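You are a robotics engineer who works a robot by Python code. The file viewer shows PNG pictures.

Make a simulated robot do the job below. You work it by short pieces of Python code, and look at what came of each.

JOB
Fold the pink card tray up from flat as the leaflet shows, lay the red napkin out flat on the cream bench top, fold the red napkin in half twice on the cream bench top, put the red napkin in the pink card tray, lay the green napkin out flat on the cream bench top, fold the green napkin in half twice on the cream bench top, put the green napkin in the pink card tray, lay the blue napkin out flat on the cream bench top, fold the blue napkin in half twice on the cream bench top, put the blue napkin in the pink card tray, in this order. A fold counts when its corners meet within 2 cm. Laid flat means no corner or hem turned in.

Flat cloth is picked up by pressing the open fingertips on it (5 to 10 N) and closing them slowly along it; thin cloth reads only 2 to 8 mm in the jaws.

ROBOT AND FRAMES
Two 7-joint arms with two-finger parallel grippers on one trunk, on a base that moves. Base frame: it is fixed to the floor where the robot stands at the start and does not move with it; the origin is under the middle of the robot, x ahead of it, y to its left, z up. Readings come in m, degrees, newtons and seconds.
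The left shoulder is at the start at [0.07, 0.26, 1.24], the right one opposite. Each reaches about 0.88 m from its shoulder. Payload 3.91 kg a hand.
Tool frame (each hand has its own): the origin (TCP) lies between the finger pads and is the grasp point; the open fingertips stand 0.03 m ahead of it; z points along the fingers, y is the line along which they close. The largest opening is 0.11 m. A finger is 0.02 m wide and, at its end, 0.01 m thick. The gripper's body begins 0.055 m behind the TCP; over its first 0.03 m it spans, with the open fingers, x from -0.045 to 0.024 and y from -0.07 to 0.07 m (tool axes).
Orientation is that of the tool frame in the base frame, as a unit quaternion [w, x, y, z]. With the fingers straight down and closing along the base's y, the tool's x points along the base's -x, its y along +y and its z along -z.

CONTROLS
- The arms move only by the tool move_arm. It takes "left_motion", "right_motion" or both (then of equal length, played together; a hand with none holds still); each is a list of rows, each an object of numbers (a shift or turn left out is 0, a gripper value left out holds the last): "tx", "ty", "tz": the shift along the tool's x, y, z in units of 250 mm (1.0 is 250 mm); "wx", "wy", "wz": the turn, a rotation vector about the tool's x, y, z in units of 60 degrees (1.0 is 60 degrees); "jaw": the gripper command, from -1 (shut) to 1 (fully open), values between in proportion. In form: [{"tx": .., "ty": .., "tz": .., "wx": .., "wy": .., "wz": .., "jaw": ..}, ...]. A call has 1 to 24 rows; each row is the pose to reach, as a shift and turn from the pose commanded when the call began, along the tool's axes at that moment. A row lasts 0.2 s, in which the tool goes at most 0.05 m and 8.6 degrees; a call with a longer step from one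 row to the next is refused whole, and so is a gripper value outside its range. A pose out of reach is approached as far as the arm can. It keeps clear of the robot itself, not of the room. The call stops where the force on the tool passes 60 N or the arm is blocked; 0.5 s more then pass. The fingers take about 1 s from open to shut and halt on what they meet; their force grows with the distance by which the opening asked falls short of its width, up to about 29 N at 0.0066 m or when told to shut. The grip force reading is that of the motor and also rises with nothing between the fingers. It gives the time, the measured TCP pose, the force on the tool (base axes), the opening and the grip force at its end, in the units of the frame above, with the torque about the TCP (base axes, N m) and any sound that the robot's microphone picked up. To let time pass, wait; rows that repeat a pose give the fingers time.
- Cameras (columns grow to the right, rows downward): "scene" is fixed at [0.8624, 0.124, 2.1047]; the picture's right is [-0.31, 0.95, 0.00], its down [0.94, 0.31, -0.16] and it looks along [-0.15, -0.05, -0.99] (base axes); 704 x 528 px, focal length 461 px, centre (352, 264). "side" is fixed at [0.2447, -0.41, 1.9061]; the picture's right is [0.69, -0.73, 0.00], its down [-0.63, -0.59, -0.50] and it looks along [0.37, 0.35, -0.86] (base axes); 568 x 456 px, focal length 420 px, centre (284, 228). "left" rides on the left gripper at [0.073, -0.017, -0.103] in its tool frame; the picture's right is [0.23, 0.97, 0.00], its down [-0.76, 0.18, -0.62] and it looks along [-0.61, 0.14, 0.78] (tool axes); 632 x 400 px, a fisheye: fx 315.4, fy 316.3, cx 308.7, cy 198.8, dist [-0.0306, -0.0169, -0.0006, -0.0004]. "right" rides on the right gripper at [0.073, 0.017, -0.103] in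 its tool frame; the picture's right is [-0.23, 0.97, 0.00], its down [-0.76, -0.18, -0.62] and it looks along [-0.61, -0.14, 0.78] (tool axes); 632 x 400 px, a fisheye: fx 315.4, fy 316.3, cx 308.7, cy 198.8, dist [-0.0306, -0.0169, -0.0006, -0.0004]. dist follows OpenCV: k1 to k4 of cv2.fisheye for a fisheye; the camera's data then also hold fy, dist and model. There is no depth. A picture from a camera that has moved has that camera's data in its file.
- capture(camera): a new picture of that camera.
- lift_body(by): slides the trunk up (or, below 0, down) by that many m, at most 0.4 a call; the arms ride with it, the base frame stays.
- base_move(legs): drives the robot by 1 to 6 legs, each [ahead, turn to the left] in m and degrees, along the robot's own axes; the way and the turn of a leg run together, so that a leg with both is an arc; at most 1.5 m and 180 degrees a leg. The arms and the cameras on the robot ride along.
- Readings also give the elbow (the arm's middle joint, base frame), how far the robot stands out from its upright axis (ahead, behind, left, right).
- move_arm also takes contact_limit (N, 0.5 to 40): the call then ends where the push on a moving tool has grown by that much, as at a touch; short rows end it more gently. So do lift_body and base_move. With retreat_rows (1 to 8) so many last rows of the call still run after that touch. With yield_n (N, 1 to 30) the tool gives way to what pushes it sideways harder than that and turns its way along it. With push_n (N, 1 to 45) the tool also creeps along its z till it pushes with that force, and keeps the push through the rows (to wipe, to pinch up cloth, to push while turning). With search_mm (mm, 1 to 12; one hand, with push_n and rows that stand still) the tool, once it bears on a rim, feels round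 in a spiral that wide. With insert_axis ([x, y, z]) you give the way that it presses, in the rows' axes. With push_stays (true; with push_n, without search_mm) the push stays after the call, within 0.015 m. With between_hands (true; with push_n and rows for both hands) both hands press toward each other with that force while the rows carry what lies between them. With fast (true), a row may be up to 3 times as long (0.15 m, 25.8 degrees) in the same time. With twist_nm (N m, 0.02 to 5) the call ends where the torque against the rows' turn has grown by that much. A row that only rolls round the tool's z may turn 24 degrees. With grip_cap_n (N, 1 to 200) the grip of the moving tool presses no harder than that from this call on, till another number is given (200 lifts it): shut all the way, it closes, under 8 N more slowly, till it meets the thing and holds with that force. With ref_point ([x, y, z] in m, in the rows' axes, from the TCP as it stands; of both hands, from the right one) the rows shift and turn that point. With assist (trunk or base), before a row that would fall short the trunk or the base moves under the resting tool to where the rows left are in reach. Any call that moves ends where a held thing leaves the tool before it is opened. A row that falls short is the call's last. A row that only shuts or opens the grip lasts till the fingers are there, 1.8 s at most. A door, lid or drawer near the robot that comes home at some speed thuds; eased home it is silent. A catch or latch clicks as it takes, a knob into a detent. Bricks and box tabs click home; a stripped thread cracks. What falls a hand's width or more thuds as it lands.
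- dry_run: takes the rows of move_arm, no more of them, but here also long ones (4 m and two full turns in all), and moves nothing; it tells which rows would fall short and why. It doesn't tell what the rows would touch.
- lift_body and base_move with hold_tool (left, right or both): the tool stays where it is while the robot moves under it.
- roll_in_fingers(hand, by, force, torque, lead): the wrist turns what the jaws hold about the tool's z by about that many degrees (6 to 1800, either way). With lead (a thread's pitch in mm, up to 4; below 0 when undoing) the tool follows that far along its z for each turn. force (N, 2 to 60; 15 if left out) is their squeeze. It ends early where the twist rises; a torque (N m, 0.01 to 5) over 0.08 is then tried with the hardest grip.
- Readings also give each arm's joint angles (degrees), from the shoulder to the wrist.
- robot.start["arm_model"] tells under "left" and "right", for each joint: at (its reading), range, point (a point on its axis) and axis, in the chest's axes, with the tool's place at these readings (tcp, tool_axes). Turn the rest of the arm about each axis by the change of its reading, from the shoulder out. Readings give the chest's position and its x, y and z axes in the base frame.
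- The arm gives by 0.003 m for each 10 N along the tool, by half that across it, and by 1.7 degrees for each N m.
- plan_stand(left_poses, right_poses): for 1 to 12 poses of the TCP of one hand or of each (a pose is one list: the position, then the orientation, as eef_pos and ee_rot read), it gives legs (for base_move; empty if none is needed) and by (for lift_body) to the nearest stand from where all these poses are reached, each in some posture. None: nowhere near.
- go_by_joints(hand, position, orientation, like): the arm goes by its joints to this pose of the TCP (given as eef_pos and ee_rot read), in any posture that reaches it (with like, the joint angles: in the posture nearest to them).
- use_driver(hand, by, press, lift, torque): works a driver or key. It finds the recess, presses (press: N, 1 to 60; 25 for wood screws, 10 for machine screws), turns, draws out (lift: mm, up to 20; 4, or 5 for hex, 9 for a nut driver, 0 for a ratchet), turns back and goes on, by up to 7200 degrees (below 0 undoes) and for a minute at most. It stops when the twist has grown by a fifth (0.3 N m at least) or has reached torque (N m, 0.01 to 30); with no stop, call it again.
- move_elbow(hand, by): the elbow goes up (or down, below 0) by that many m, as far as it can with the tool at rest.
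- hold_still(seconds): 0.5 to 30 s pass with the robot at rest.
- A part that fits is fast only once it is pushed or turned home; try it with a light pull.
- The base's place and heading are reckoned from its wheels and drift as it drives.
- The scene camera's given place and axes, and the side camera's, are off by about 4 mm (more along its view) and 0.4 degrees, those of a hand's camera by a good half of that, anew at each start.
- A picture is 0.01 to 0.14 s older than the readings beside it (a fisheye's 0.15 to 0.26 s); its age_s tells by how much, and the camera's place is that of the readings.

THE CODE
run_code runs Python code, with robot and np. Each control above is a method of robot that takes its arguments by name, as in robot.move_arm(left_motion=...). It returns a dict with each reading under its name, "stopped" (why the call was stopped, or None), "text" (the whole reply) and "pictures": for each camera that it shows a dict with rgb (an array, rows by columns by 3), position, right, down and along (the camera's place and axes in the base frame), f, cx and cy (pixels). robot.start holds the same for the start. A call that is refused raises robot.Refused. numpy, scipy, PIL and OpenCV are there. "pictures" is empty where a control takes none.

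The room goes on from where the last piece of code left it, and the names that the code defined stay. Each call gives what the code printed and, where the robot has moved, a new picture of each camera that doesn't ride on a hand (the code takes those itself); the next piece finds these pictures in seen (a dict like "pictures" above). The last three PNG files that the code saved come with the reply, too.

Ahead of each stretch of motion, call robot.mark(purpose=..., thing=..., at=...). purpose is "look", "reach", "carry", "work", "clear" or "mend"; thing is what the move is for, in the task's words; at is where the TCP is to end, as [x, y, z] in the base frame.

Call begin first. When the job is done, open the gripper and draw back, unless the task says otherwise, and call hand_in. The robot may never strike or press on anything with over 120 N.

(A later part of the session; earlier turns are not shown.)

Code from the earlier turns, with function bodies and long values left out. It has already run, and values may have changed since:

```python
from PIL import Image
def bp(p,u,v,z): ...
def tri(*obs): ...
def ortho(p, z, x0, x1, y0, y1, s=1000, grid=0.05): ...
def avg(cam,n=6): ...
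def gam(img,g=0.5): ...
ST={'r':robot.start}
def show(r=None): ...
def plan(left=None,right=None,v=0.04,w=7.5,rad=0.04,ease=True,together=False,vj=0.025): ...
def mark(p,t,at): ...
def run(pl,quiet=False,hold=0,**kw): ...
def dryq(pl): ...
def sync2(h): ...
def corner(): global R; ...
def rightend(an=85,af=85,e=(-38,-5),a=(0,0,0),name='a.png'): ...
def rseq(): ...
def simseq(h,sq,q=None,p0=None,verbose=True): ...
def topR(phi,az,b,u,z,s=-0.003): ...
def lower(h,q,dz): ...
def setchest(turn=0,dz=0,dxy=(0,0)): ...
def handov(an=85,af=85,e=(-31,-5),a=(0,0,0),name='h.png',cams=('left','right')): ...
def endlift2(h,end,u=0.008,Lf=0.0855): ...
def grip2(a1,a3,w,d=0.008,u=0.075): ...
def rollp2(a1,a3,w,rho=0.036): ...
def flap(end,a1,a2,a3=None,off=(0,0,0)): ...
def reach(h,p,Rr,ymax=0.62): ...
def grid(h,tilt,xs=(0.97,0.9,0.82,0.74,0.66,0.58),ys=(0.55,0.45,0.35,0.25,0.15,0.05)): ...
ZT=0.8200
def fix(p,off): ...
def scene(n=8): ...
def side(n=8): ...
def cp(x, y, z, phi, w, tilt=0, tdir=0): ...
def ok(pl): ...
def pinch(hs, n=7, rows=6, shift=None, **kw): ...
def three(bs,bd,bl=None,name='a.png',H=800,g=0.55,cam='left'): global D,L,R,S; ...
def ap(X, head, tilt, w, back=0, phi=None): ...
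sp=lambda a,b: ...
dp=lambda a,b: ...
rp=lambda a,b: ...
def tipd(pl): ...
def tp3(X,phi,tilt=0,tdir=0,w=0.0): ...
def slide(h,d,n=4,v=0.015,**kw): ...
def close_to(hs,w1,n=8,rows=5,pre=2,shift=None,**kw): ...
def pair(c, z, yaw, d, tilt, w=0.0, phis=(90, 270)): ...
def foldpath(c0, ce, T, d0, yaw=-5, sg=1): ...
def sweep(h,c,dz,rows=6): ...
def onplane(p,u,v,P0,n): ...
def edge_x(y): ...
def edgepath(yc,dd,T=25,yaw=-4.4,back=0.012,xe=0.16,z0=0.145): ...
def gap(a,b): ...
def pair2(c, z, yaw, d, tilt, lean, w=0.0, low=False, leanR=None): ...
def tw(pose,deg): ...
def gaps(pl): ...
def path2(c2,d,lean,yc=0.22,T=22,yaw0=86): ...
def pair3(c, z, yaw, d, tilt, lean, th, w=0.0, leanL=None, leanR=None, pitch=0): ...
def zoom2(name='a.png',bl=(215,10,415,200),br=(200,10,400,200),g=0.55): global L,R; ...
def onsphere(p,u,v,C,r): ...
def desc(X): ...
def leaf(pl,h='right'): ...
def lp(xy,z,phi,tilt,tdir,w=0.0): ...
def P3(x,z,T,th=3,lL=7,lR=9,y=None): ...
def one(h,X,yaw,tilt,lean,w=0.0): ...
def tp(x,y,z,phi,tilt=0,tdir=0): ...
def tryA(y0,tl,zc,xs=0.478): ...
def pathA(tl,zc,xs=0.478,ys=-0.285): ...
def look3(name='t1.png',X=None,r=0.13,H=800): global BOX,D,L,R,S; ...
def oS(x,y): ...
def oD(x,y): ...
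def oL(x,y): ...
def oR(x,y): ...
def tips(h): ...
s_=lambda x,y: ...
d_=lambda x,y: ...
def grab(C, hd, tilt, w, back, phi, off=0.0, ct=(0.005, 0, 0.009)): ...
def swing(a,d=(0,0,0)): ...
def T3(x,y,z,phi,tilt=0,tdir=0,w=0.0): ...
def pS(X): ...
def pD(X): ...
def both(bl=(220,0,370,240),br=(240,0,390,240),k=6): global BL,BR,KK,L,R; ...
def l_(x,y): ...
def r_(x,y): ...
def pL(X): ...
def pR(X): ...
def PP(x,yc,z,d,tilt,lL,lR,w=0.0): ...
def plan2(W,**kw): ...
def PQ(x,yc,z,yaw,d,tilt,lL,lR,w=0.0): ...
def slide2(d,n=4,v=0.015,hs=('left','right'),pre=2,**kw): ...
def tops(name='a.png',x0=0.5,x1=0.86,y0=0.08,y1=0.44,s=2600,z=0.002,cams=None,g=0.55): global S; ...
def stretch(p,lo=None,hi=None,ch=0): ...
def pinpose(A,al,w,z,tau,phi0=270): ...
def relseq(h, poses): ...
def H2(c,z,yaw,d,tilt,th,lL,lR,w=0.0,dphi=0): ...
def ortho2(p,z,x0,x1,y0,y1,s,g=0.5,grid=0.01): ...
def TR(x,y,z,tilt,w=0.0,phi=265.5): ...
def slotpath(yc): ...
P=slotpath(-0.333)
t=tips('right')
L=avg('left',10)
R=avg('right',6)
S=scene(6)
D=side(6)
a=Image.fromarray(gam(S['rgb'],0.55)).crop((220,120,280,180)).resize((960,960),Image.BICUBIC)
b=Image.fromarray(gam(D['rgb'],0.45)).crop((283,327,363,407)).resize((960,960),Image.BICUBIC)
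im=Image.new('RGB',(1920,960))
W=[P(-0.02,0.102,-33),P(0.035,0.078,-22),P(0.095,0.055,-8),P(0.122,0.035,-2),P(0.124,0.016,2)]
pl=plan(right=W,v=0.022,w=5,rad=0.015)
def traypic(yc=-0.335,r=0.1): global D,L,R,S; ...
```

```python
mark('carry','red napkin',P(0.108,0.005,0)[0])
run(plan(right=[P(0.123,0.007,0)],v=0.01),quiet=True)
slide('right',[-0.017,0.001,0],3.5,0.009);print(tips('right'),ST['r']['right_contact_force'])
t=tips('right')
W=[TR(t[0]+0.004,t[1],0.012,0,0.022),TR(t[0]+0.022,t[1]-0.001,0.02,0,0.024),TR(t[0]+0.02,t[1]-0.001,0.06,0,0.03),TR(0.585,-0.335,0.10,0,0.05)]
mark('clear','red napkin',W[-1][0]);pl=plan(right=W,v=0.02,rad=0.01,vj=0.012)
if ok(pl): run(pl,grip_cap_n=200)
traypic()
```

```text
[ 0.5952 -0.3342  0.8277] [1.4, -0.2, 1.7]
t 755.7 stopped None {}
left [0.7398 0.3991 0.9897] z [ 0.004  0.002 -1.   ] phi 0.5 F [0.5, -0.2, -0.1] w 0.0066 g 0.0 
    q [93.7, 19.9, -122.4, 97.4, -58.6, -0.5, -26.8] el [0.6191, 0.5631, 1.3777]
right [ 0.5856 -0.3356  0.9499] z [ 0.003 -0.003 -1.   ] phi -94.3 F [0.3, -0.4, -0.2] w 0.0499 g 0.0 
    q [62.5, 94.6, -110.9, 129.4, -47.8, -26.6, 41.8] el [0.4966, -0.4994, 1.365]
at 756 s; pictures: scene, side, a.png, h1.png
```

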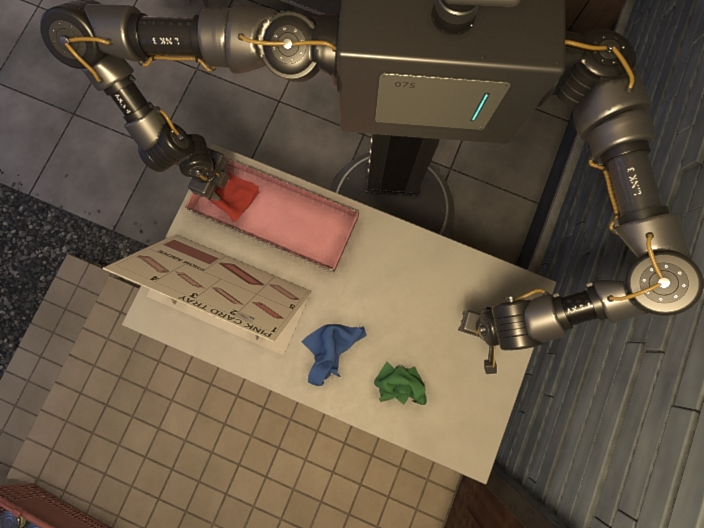

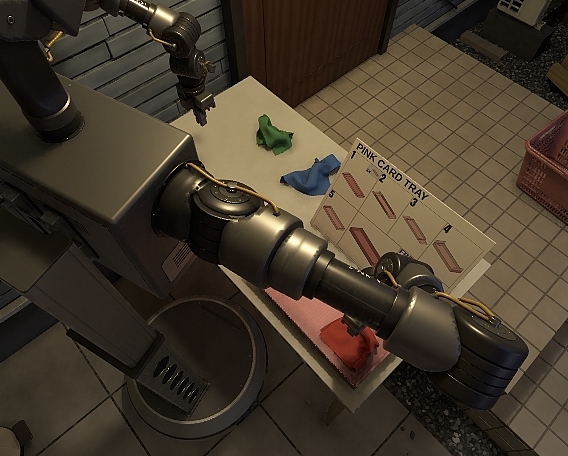

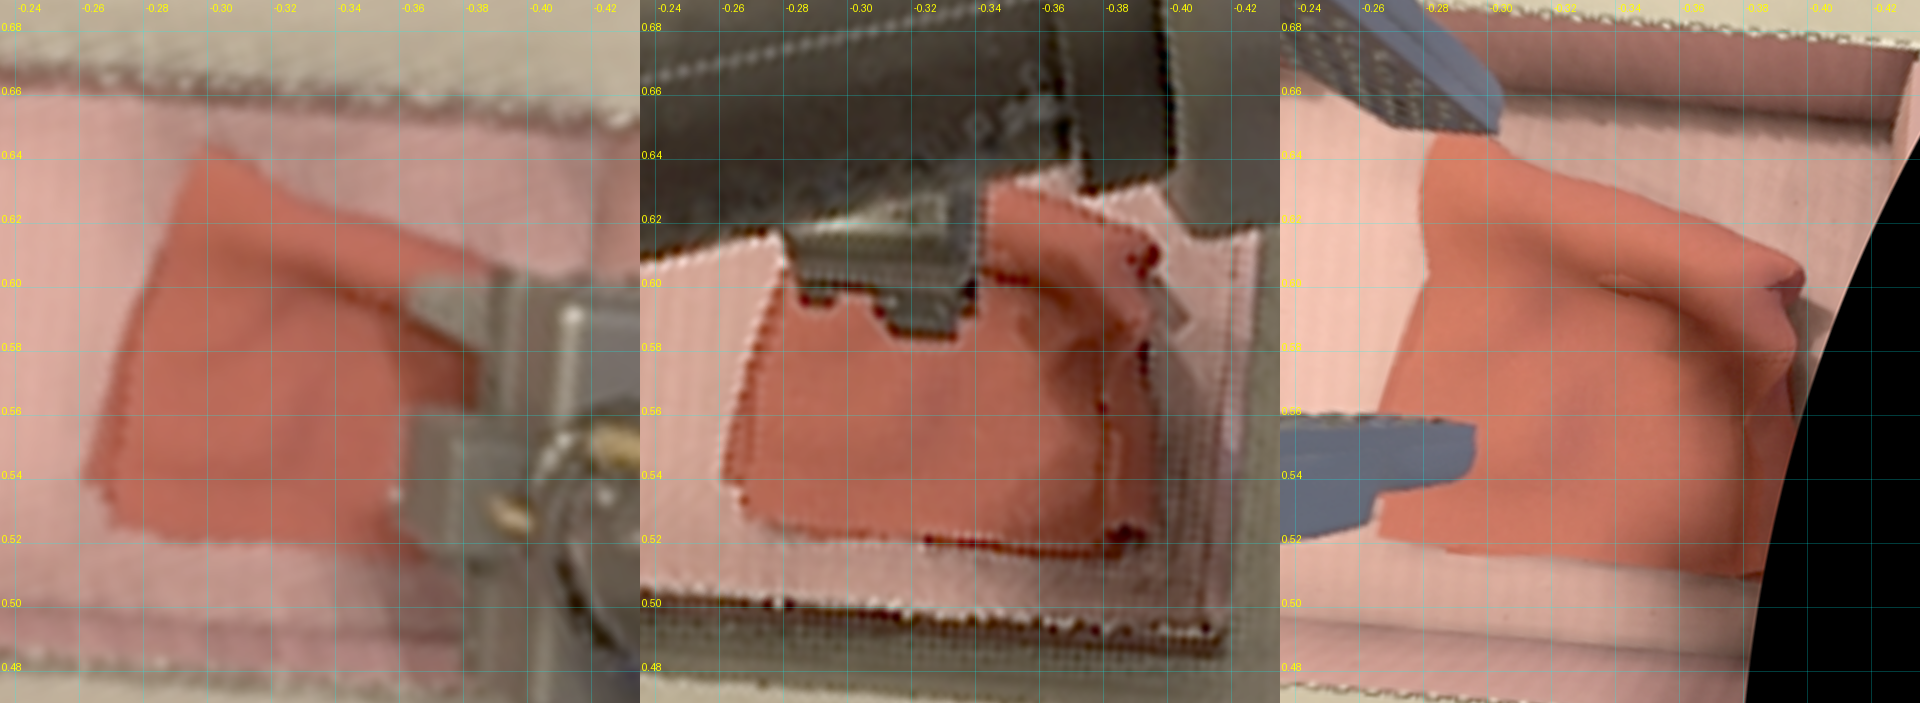

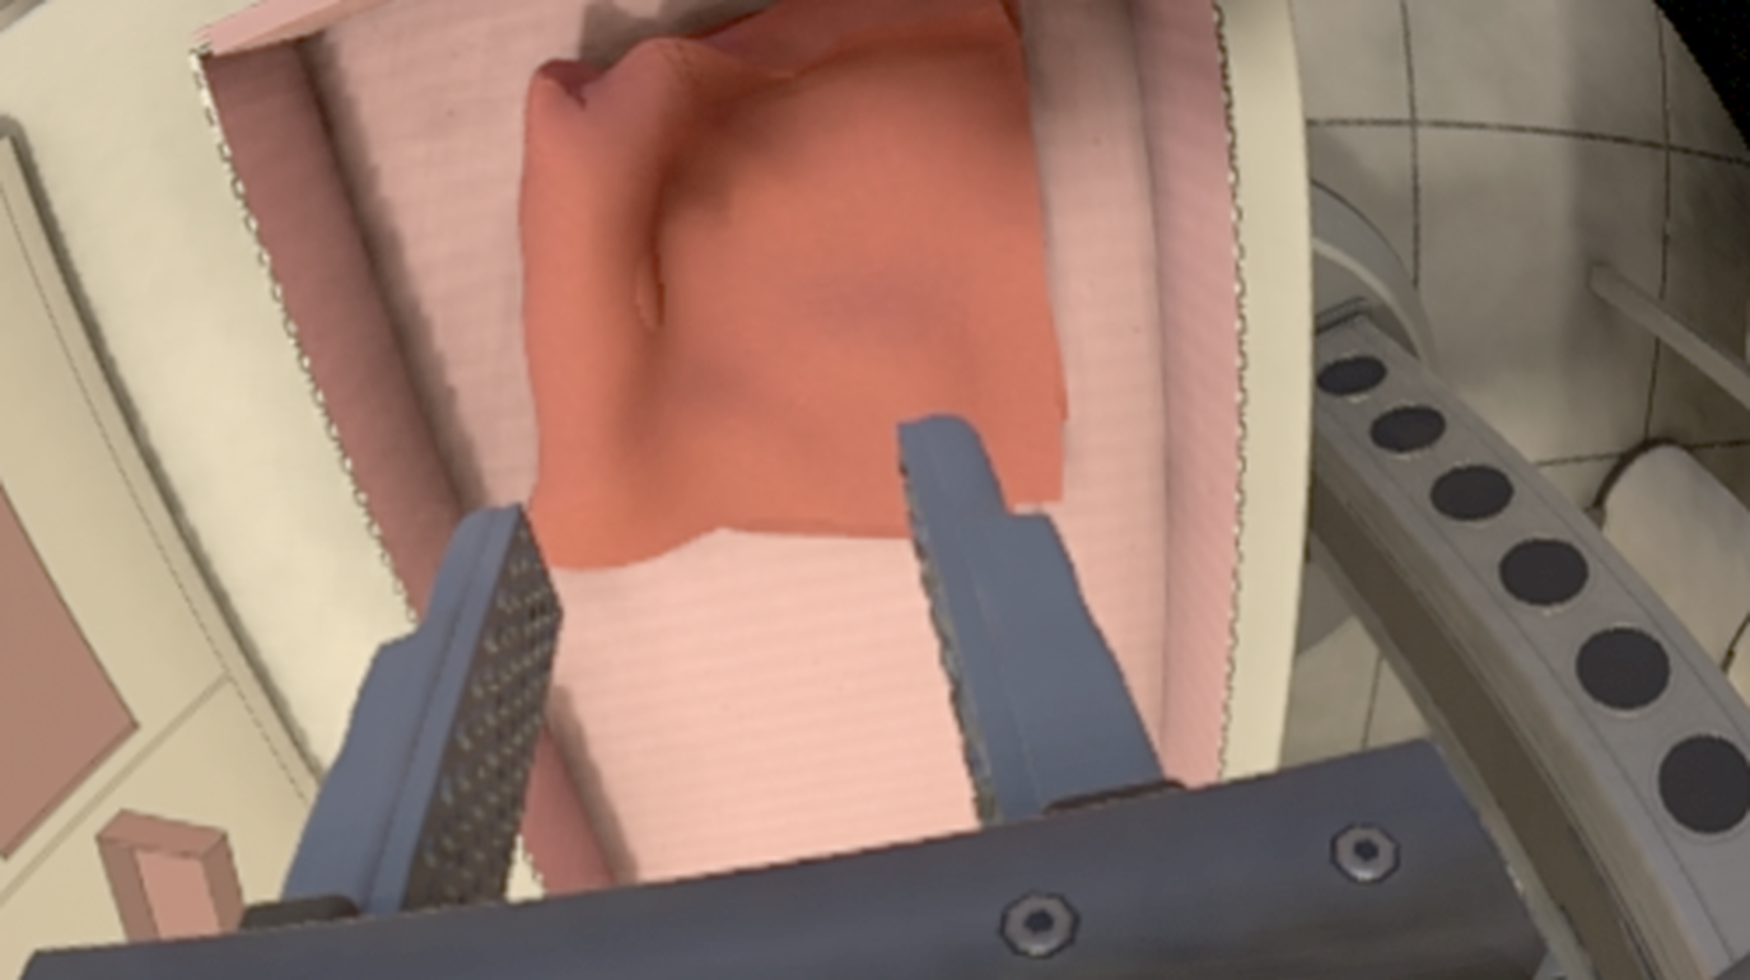

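```python
R=avg('right',20)
q=stretch(R,120,215)
i1=ortho(q,ZT+0.004,0.50,0.58,-0.34,-0.245,10000,0.01);i1.save('a.png')
Image.fromarray(gam(R['rgb'],0.8)).crop((340,60,430,165)).resize((1080,1260),Image.LANCZOS).save('h1.png')
S=scene(16);D=side(16)
i1=ortho(stretch(S,110,200),ZT+0.004,0.49,0.66,-0.42,-0.24,5000,0.01);i2=ortho(stretch(D,60,170),ZT+0.004,0.49,0.66,-0.42,-0.24,5000,0.01)
im=Image.new('RGB',(i1.width*2,i1.height));im.paste(i1,(0,0));im.paste(i2,(i1.width,0));im.save('t1.png')
```

```text
at 756 s; pictures: a.png, h1.png, t1.png
```

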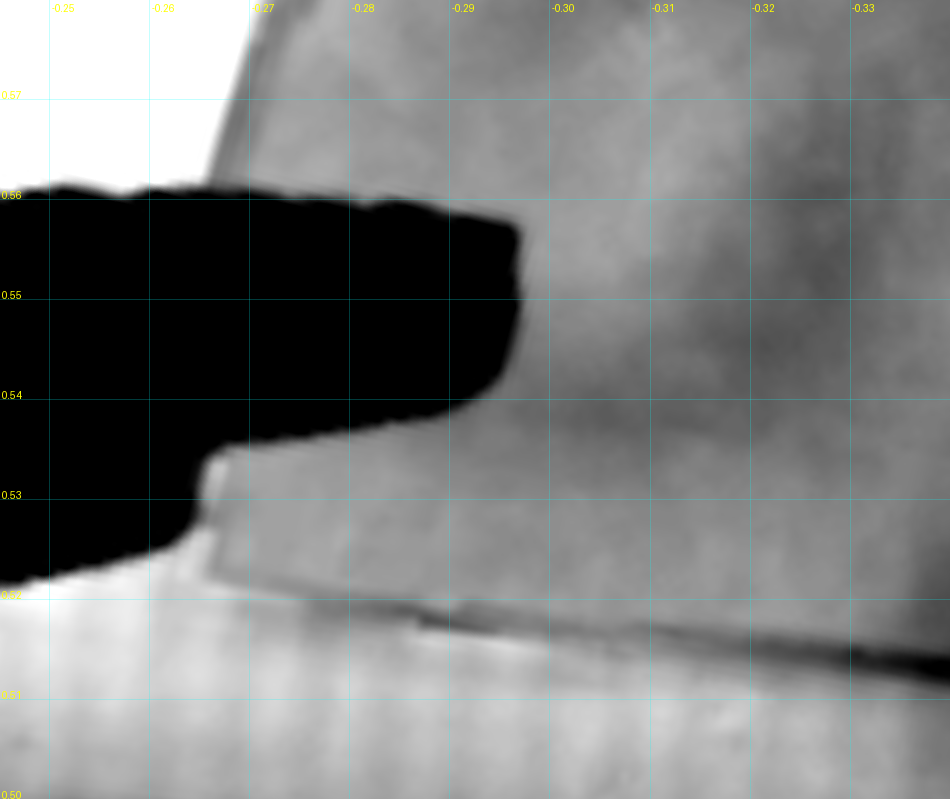

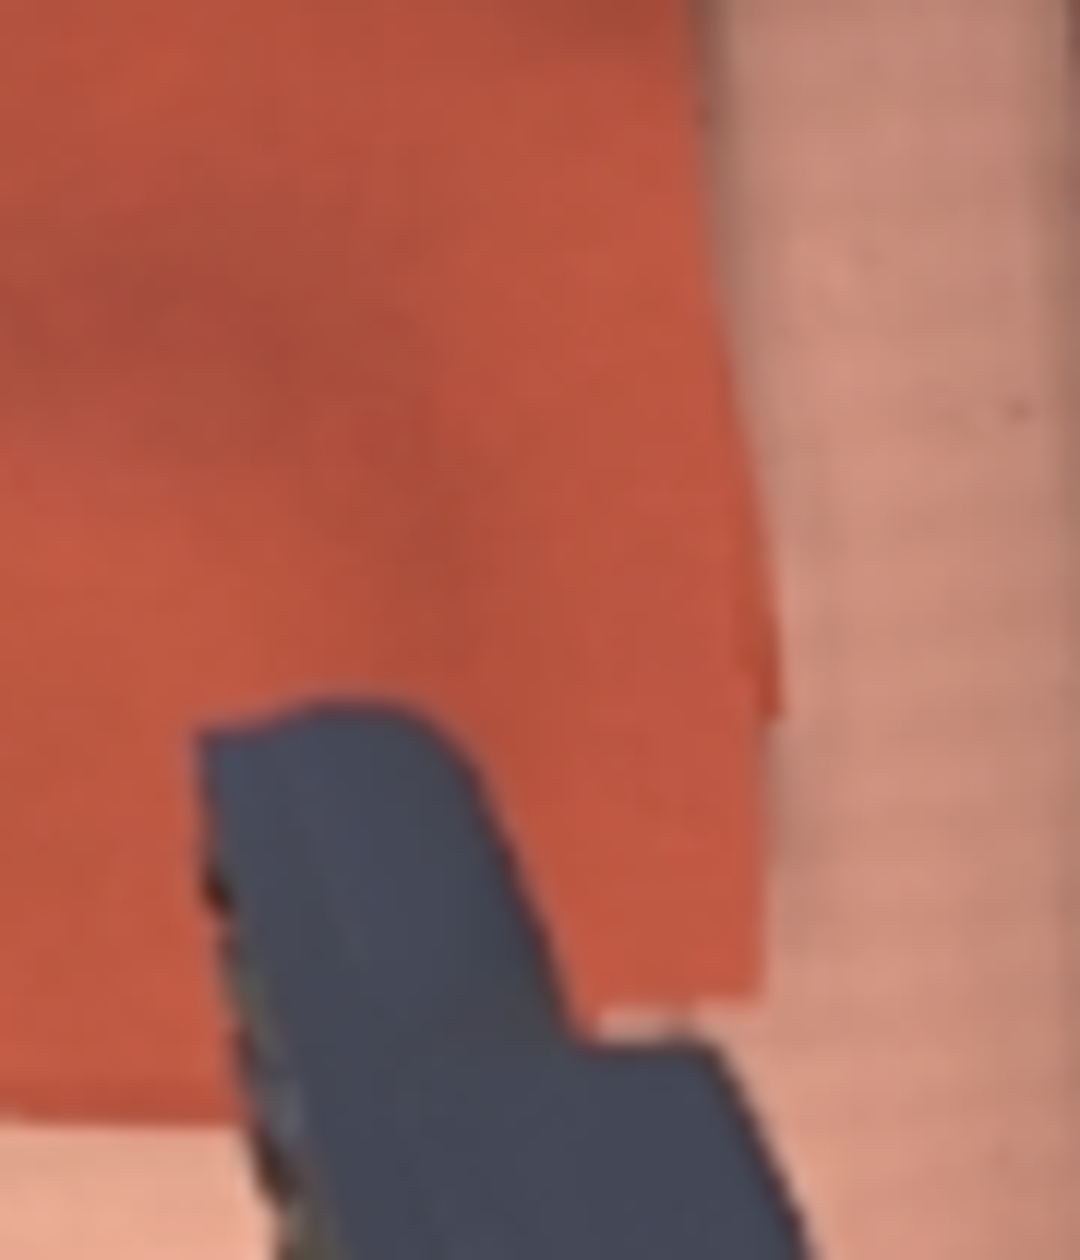

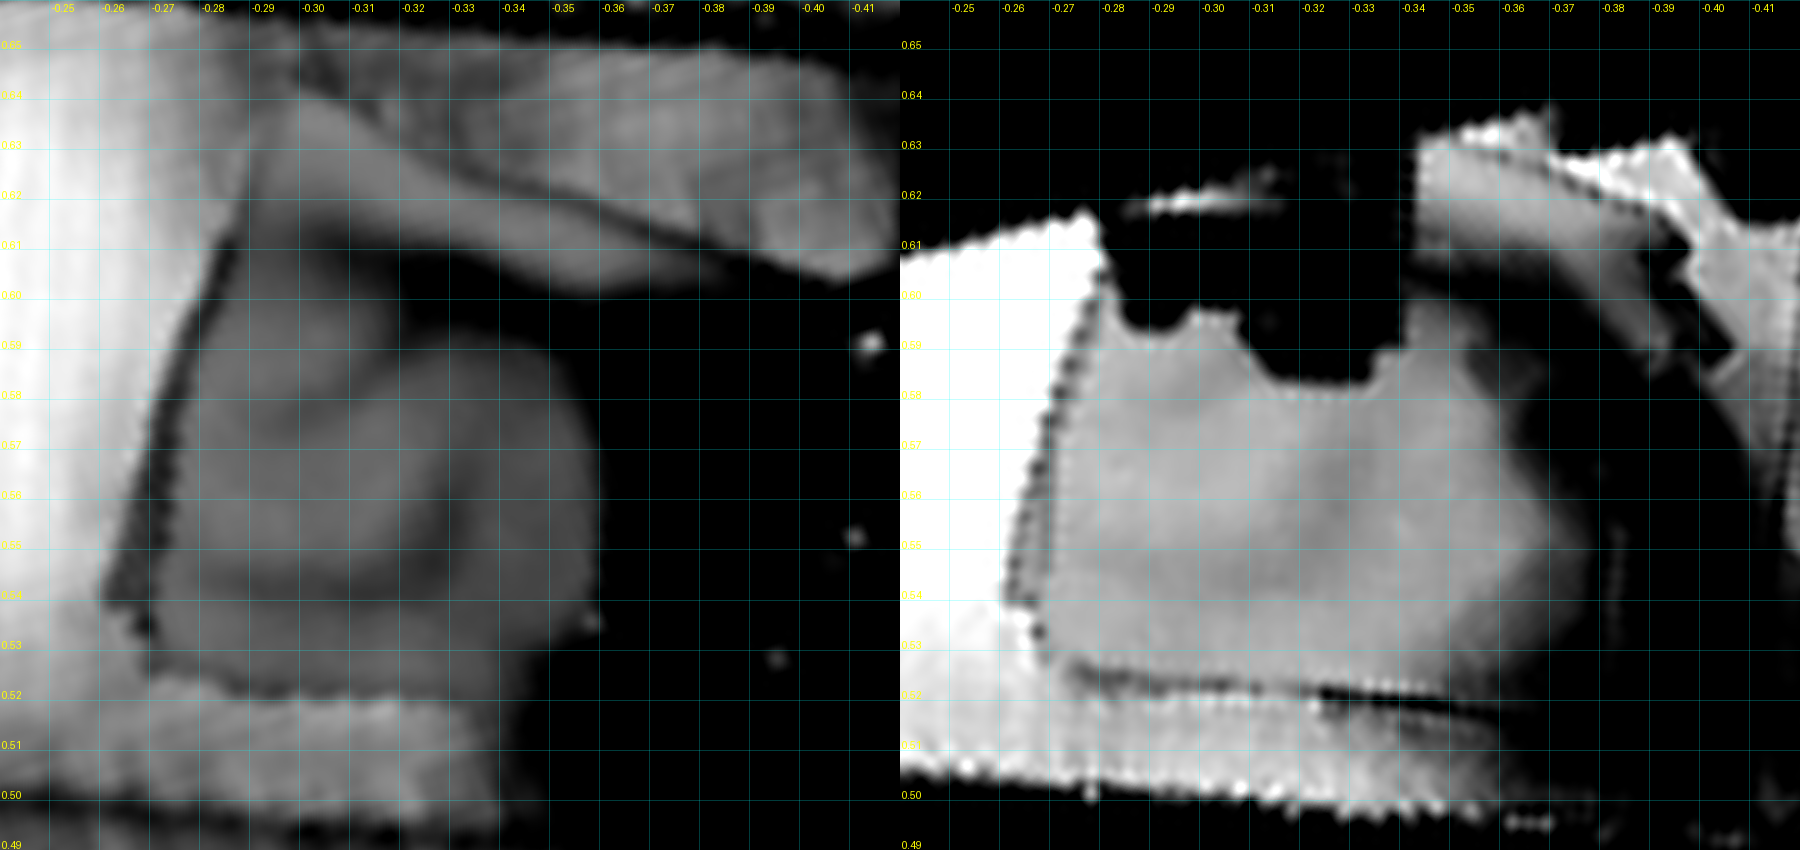

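```python
import time
traypic(-0.325,0.1)
Image.fromarray(gam(S['rgb'],0.7)).resize((1408,1056),Image.LANCZOS).save('s.png')
print(tips('right'),tips('left'))
```

```text
[ 0.5857 -0.3357  0.9199] [0.7399 0.3992 0.9597]
at 756 s; pictures: a.png, h1.png, s.png
```

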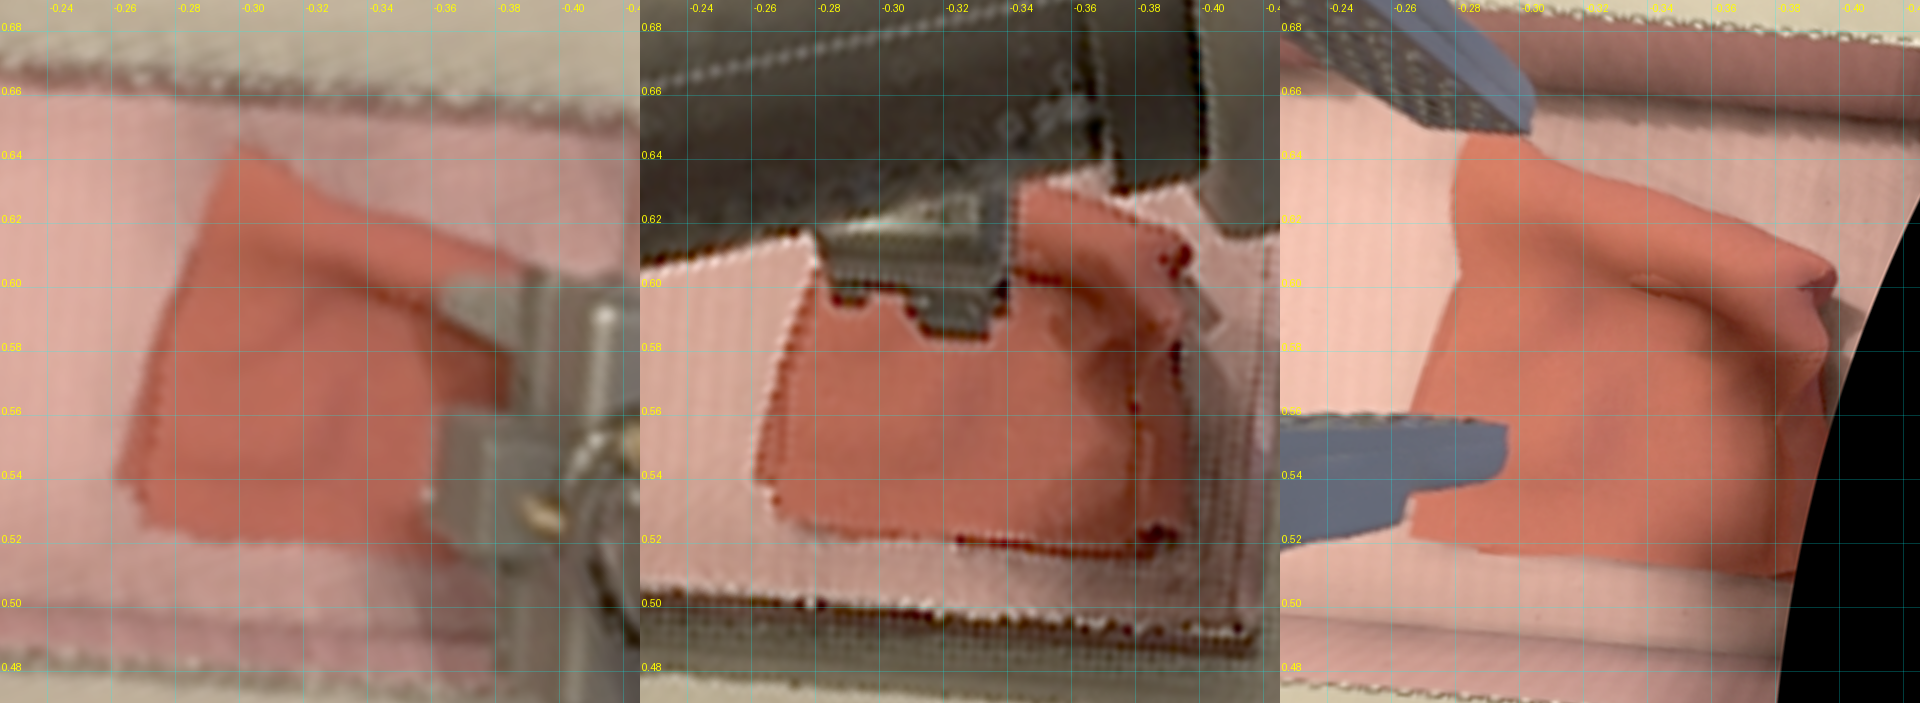

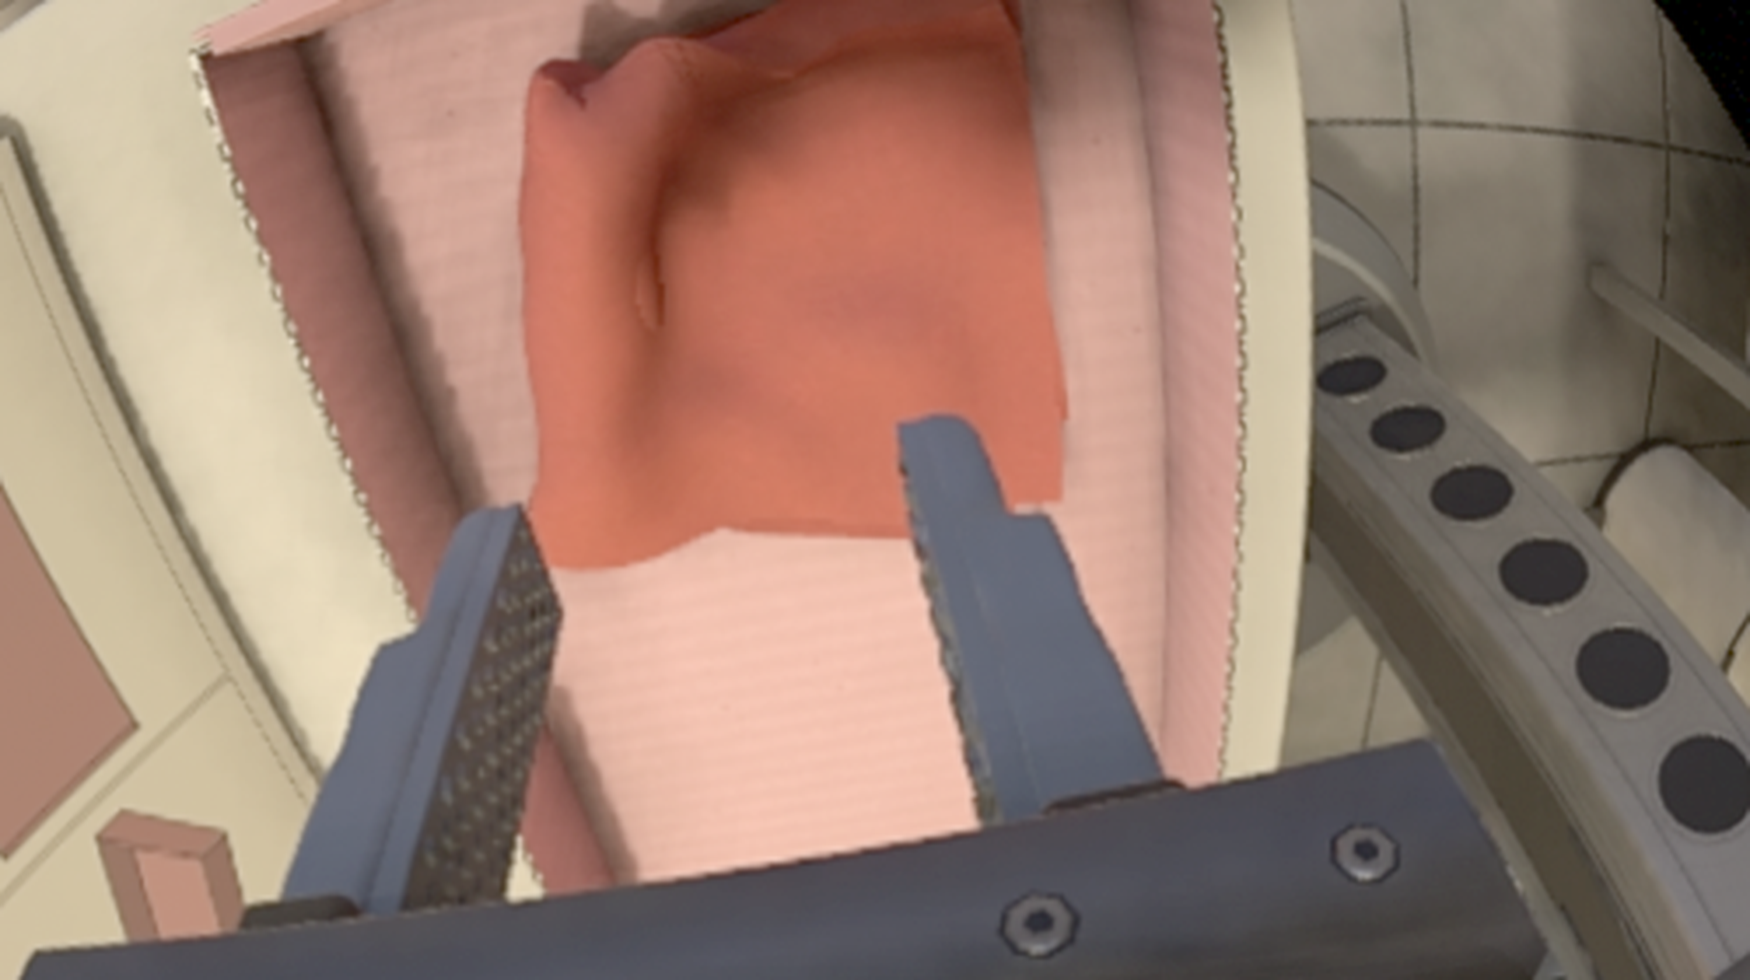

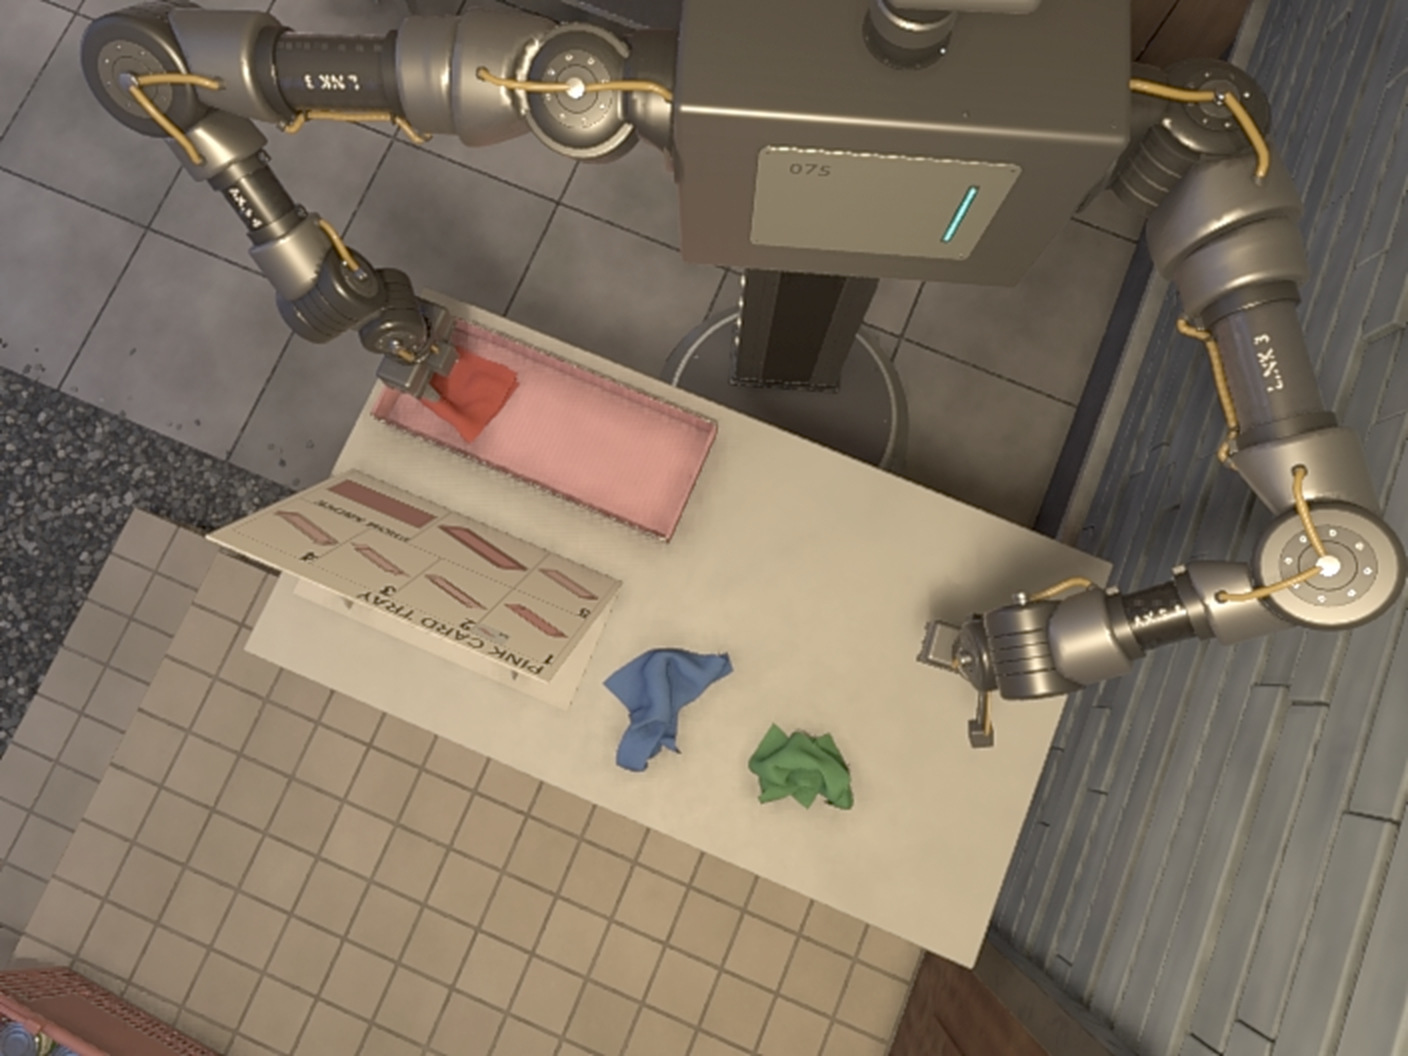

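```python
mark('mend','red napkin',[0.578,-0.301,ZT+0.035])
pl=plan(right=[cp(0.579,-0.305,0.05,260,0.046),cp(0.578,-0.301,0.022,259,0.046)])
print(ok(pl))
run(pl)
traypic(-0.31,0.08)
```

```text
True
t 757.1 stopped None {}
left [0.7399 0.3992 0.9897] z [ 0.004  0.002 -1.   ] phi 0.5 F [0.3, -0.6, -0.2] w 0.0066 g 0.0 
    q [93.7, 19.9, -122.4, 97.4, -58.6, -0.5, -26.8] el [0.6191, 0.5631, 1.3777]
right [ 0.5795 -0.3017  0.8725] z [-0.005 -0.004 -1.   ] phi -100.6 F [-0.1, -0.1, 0.6] w 0.0462 g 0.1 
    q [52.8, 80.9, -116.8, 122.0, -32.5, -33.7, 48.0] el [0.5556, -0.4745, 1.3108]
at 757 s; pictures: scene, side, a.png, h1.png
```

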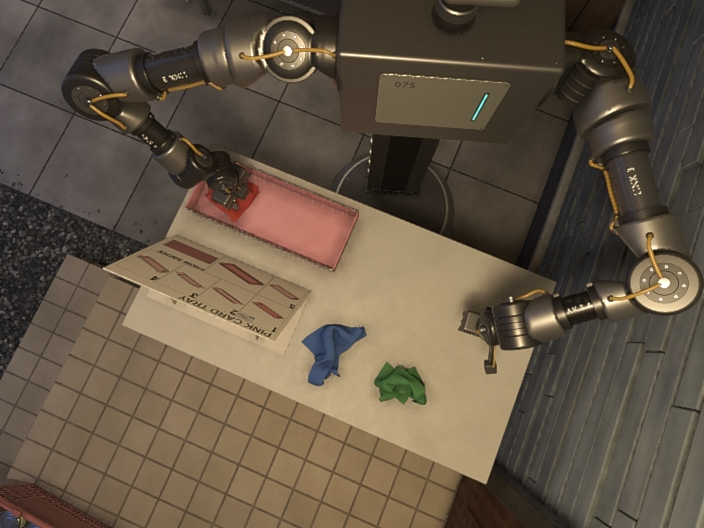

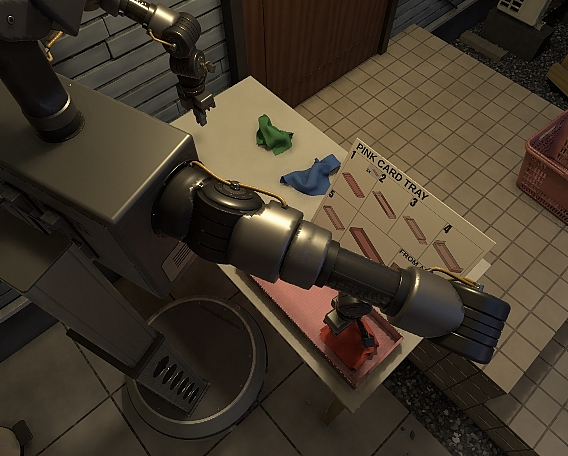

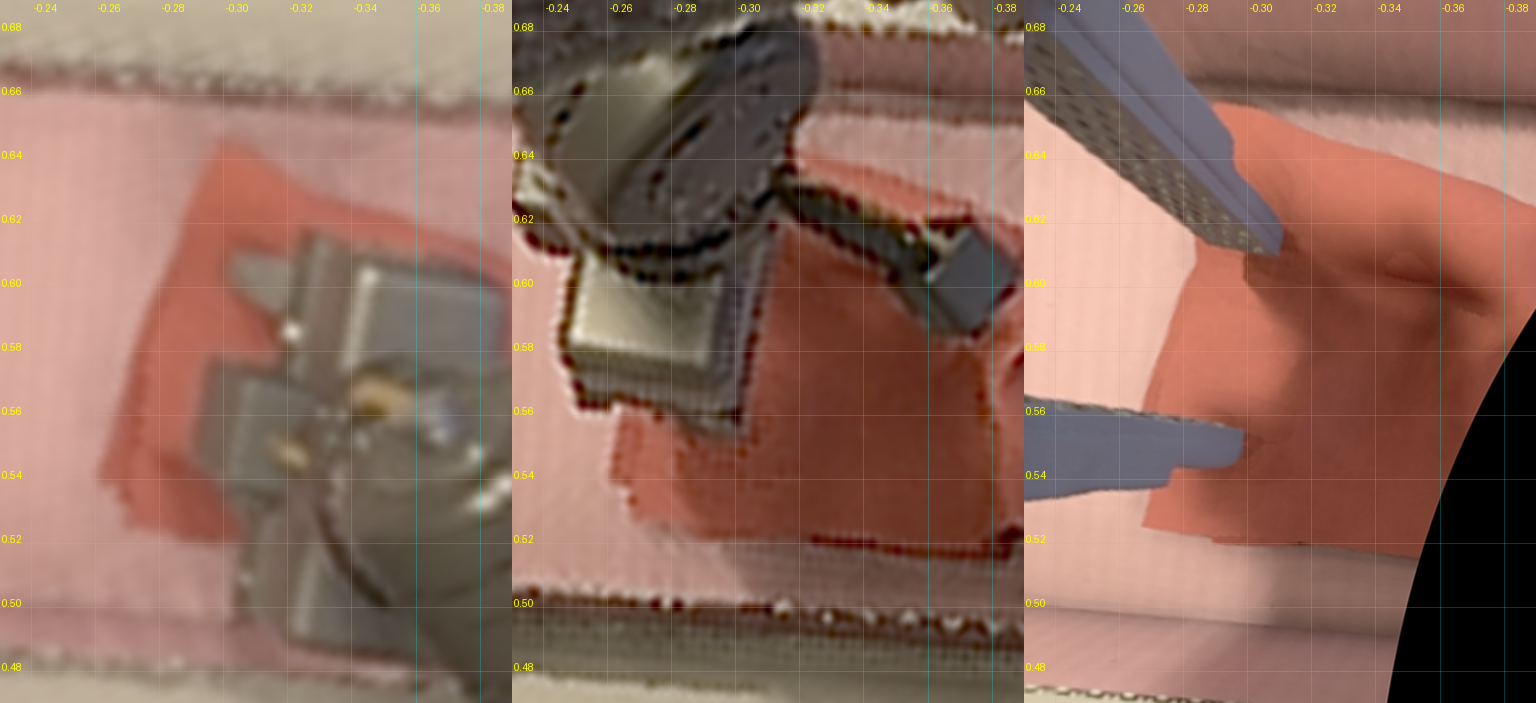

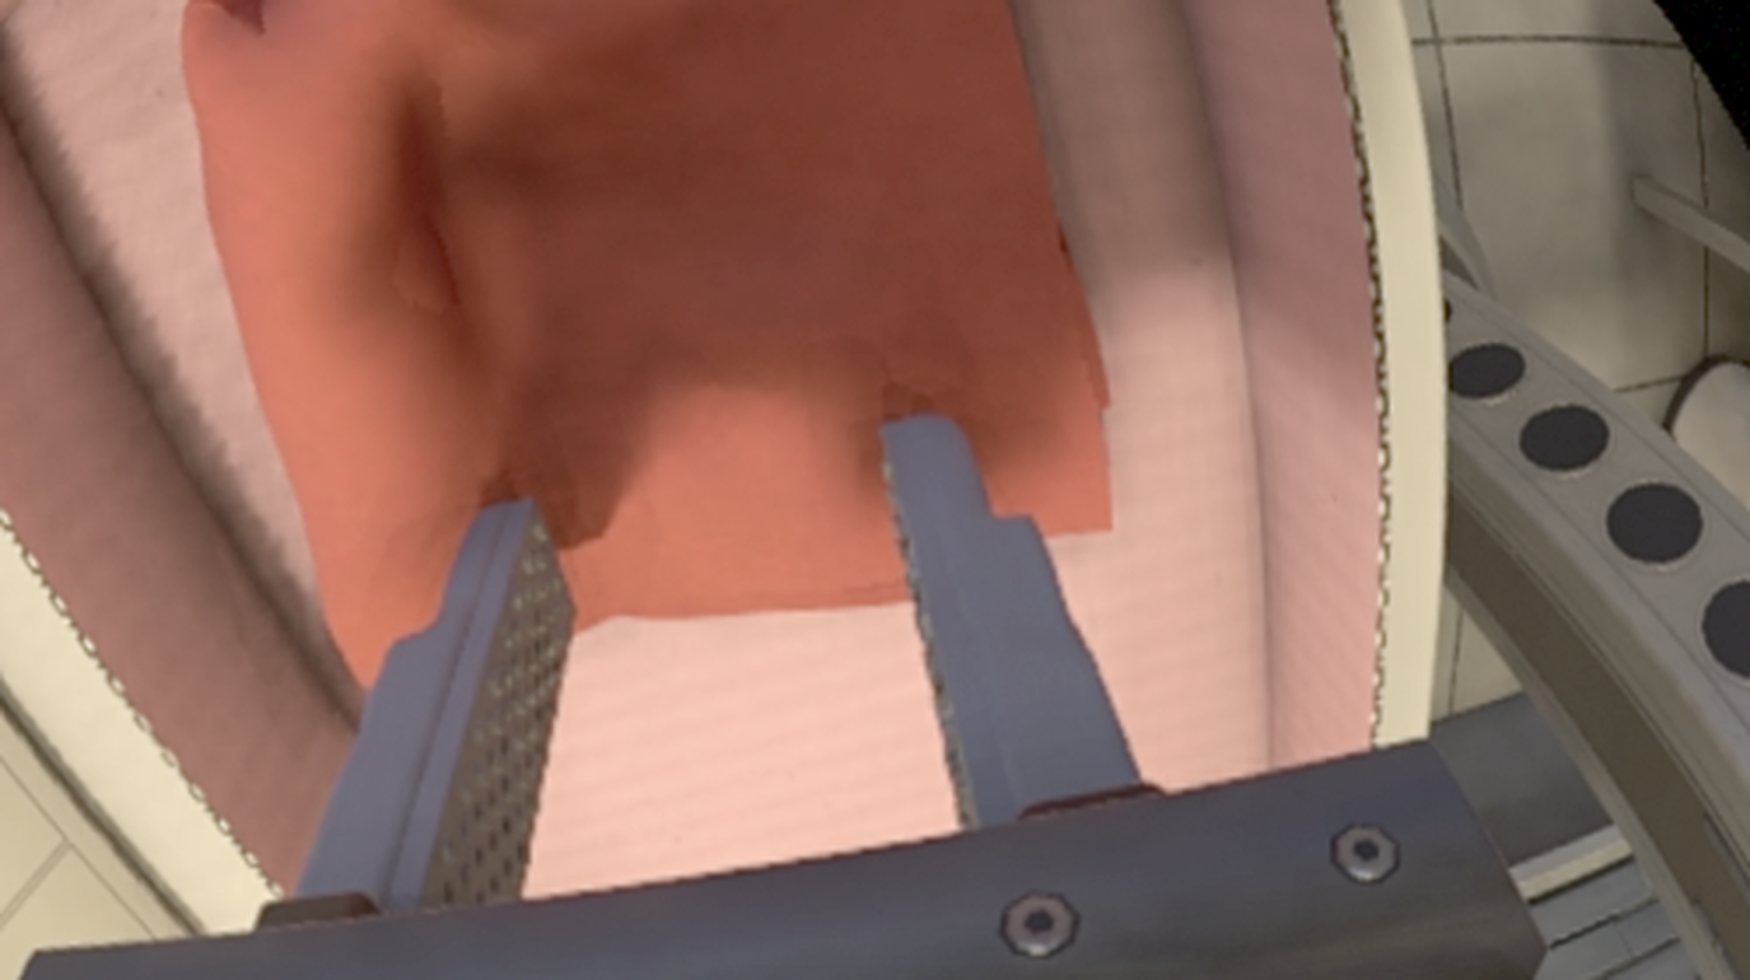

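```python
u=np.array([np.cos(np.radians(-11)),np.sin(np.radians(-11)),0])
mark('mend','red napkin',[0.589,-0.303,ZT+0.035])
run(plan(right=[cp(0.578,-0.301,0.008,259,0.046)]),quiet=True)
close_to('right',0.024,n=6,rows=5,pre=4,shift={'right':u*0.011})
show();print(ST['r']['right_wrist_torque'],tips('right'))
traypic(-0.31,0.08)
```

```text
t 760.1 stopped None {}
left [0.7394 0.4002 0.9919] z [ 0.004  0.    -1.   ] phi 0.5 F [0.5, 0.8, -0.3] w 0.0066 g 0.1 
    q [93.9, 19.9, -122.4, 97.5, -58.7, -0.4, -26.8] el [0.6191, 0.5631, 1.3777]
right [ 0.5871 -0.3022  0.8533] z [-0.004 -0.001 -1.   ] phi -101.0 F [-1.3, 0.4, 6.0] w 0.0224 g 0.1 
    q [54.8, 78.4, -120.8, 118.1, -29.5, -31.7, 47.6] el [0.5709, -0.4684, 1.2994]
[0.05, 0.08, 0.0] [ 0.587  -0.3022  0.8233]
at 760 s; pictures: scene, side, a.png, h1.png
```

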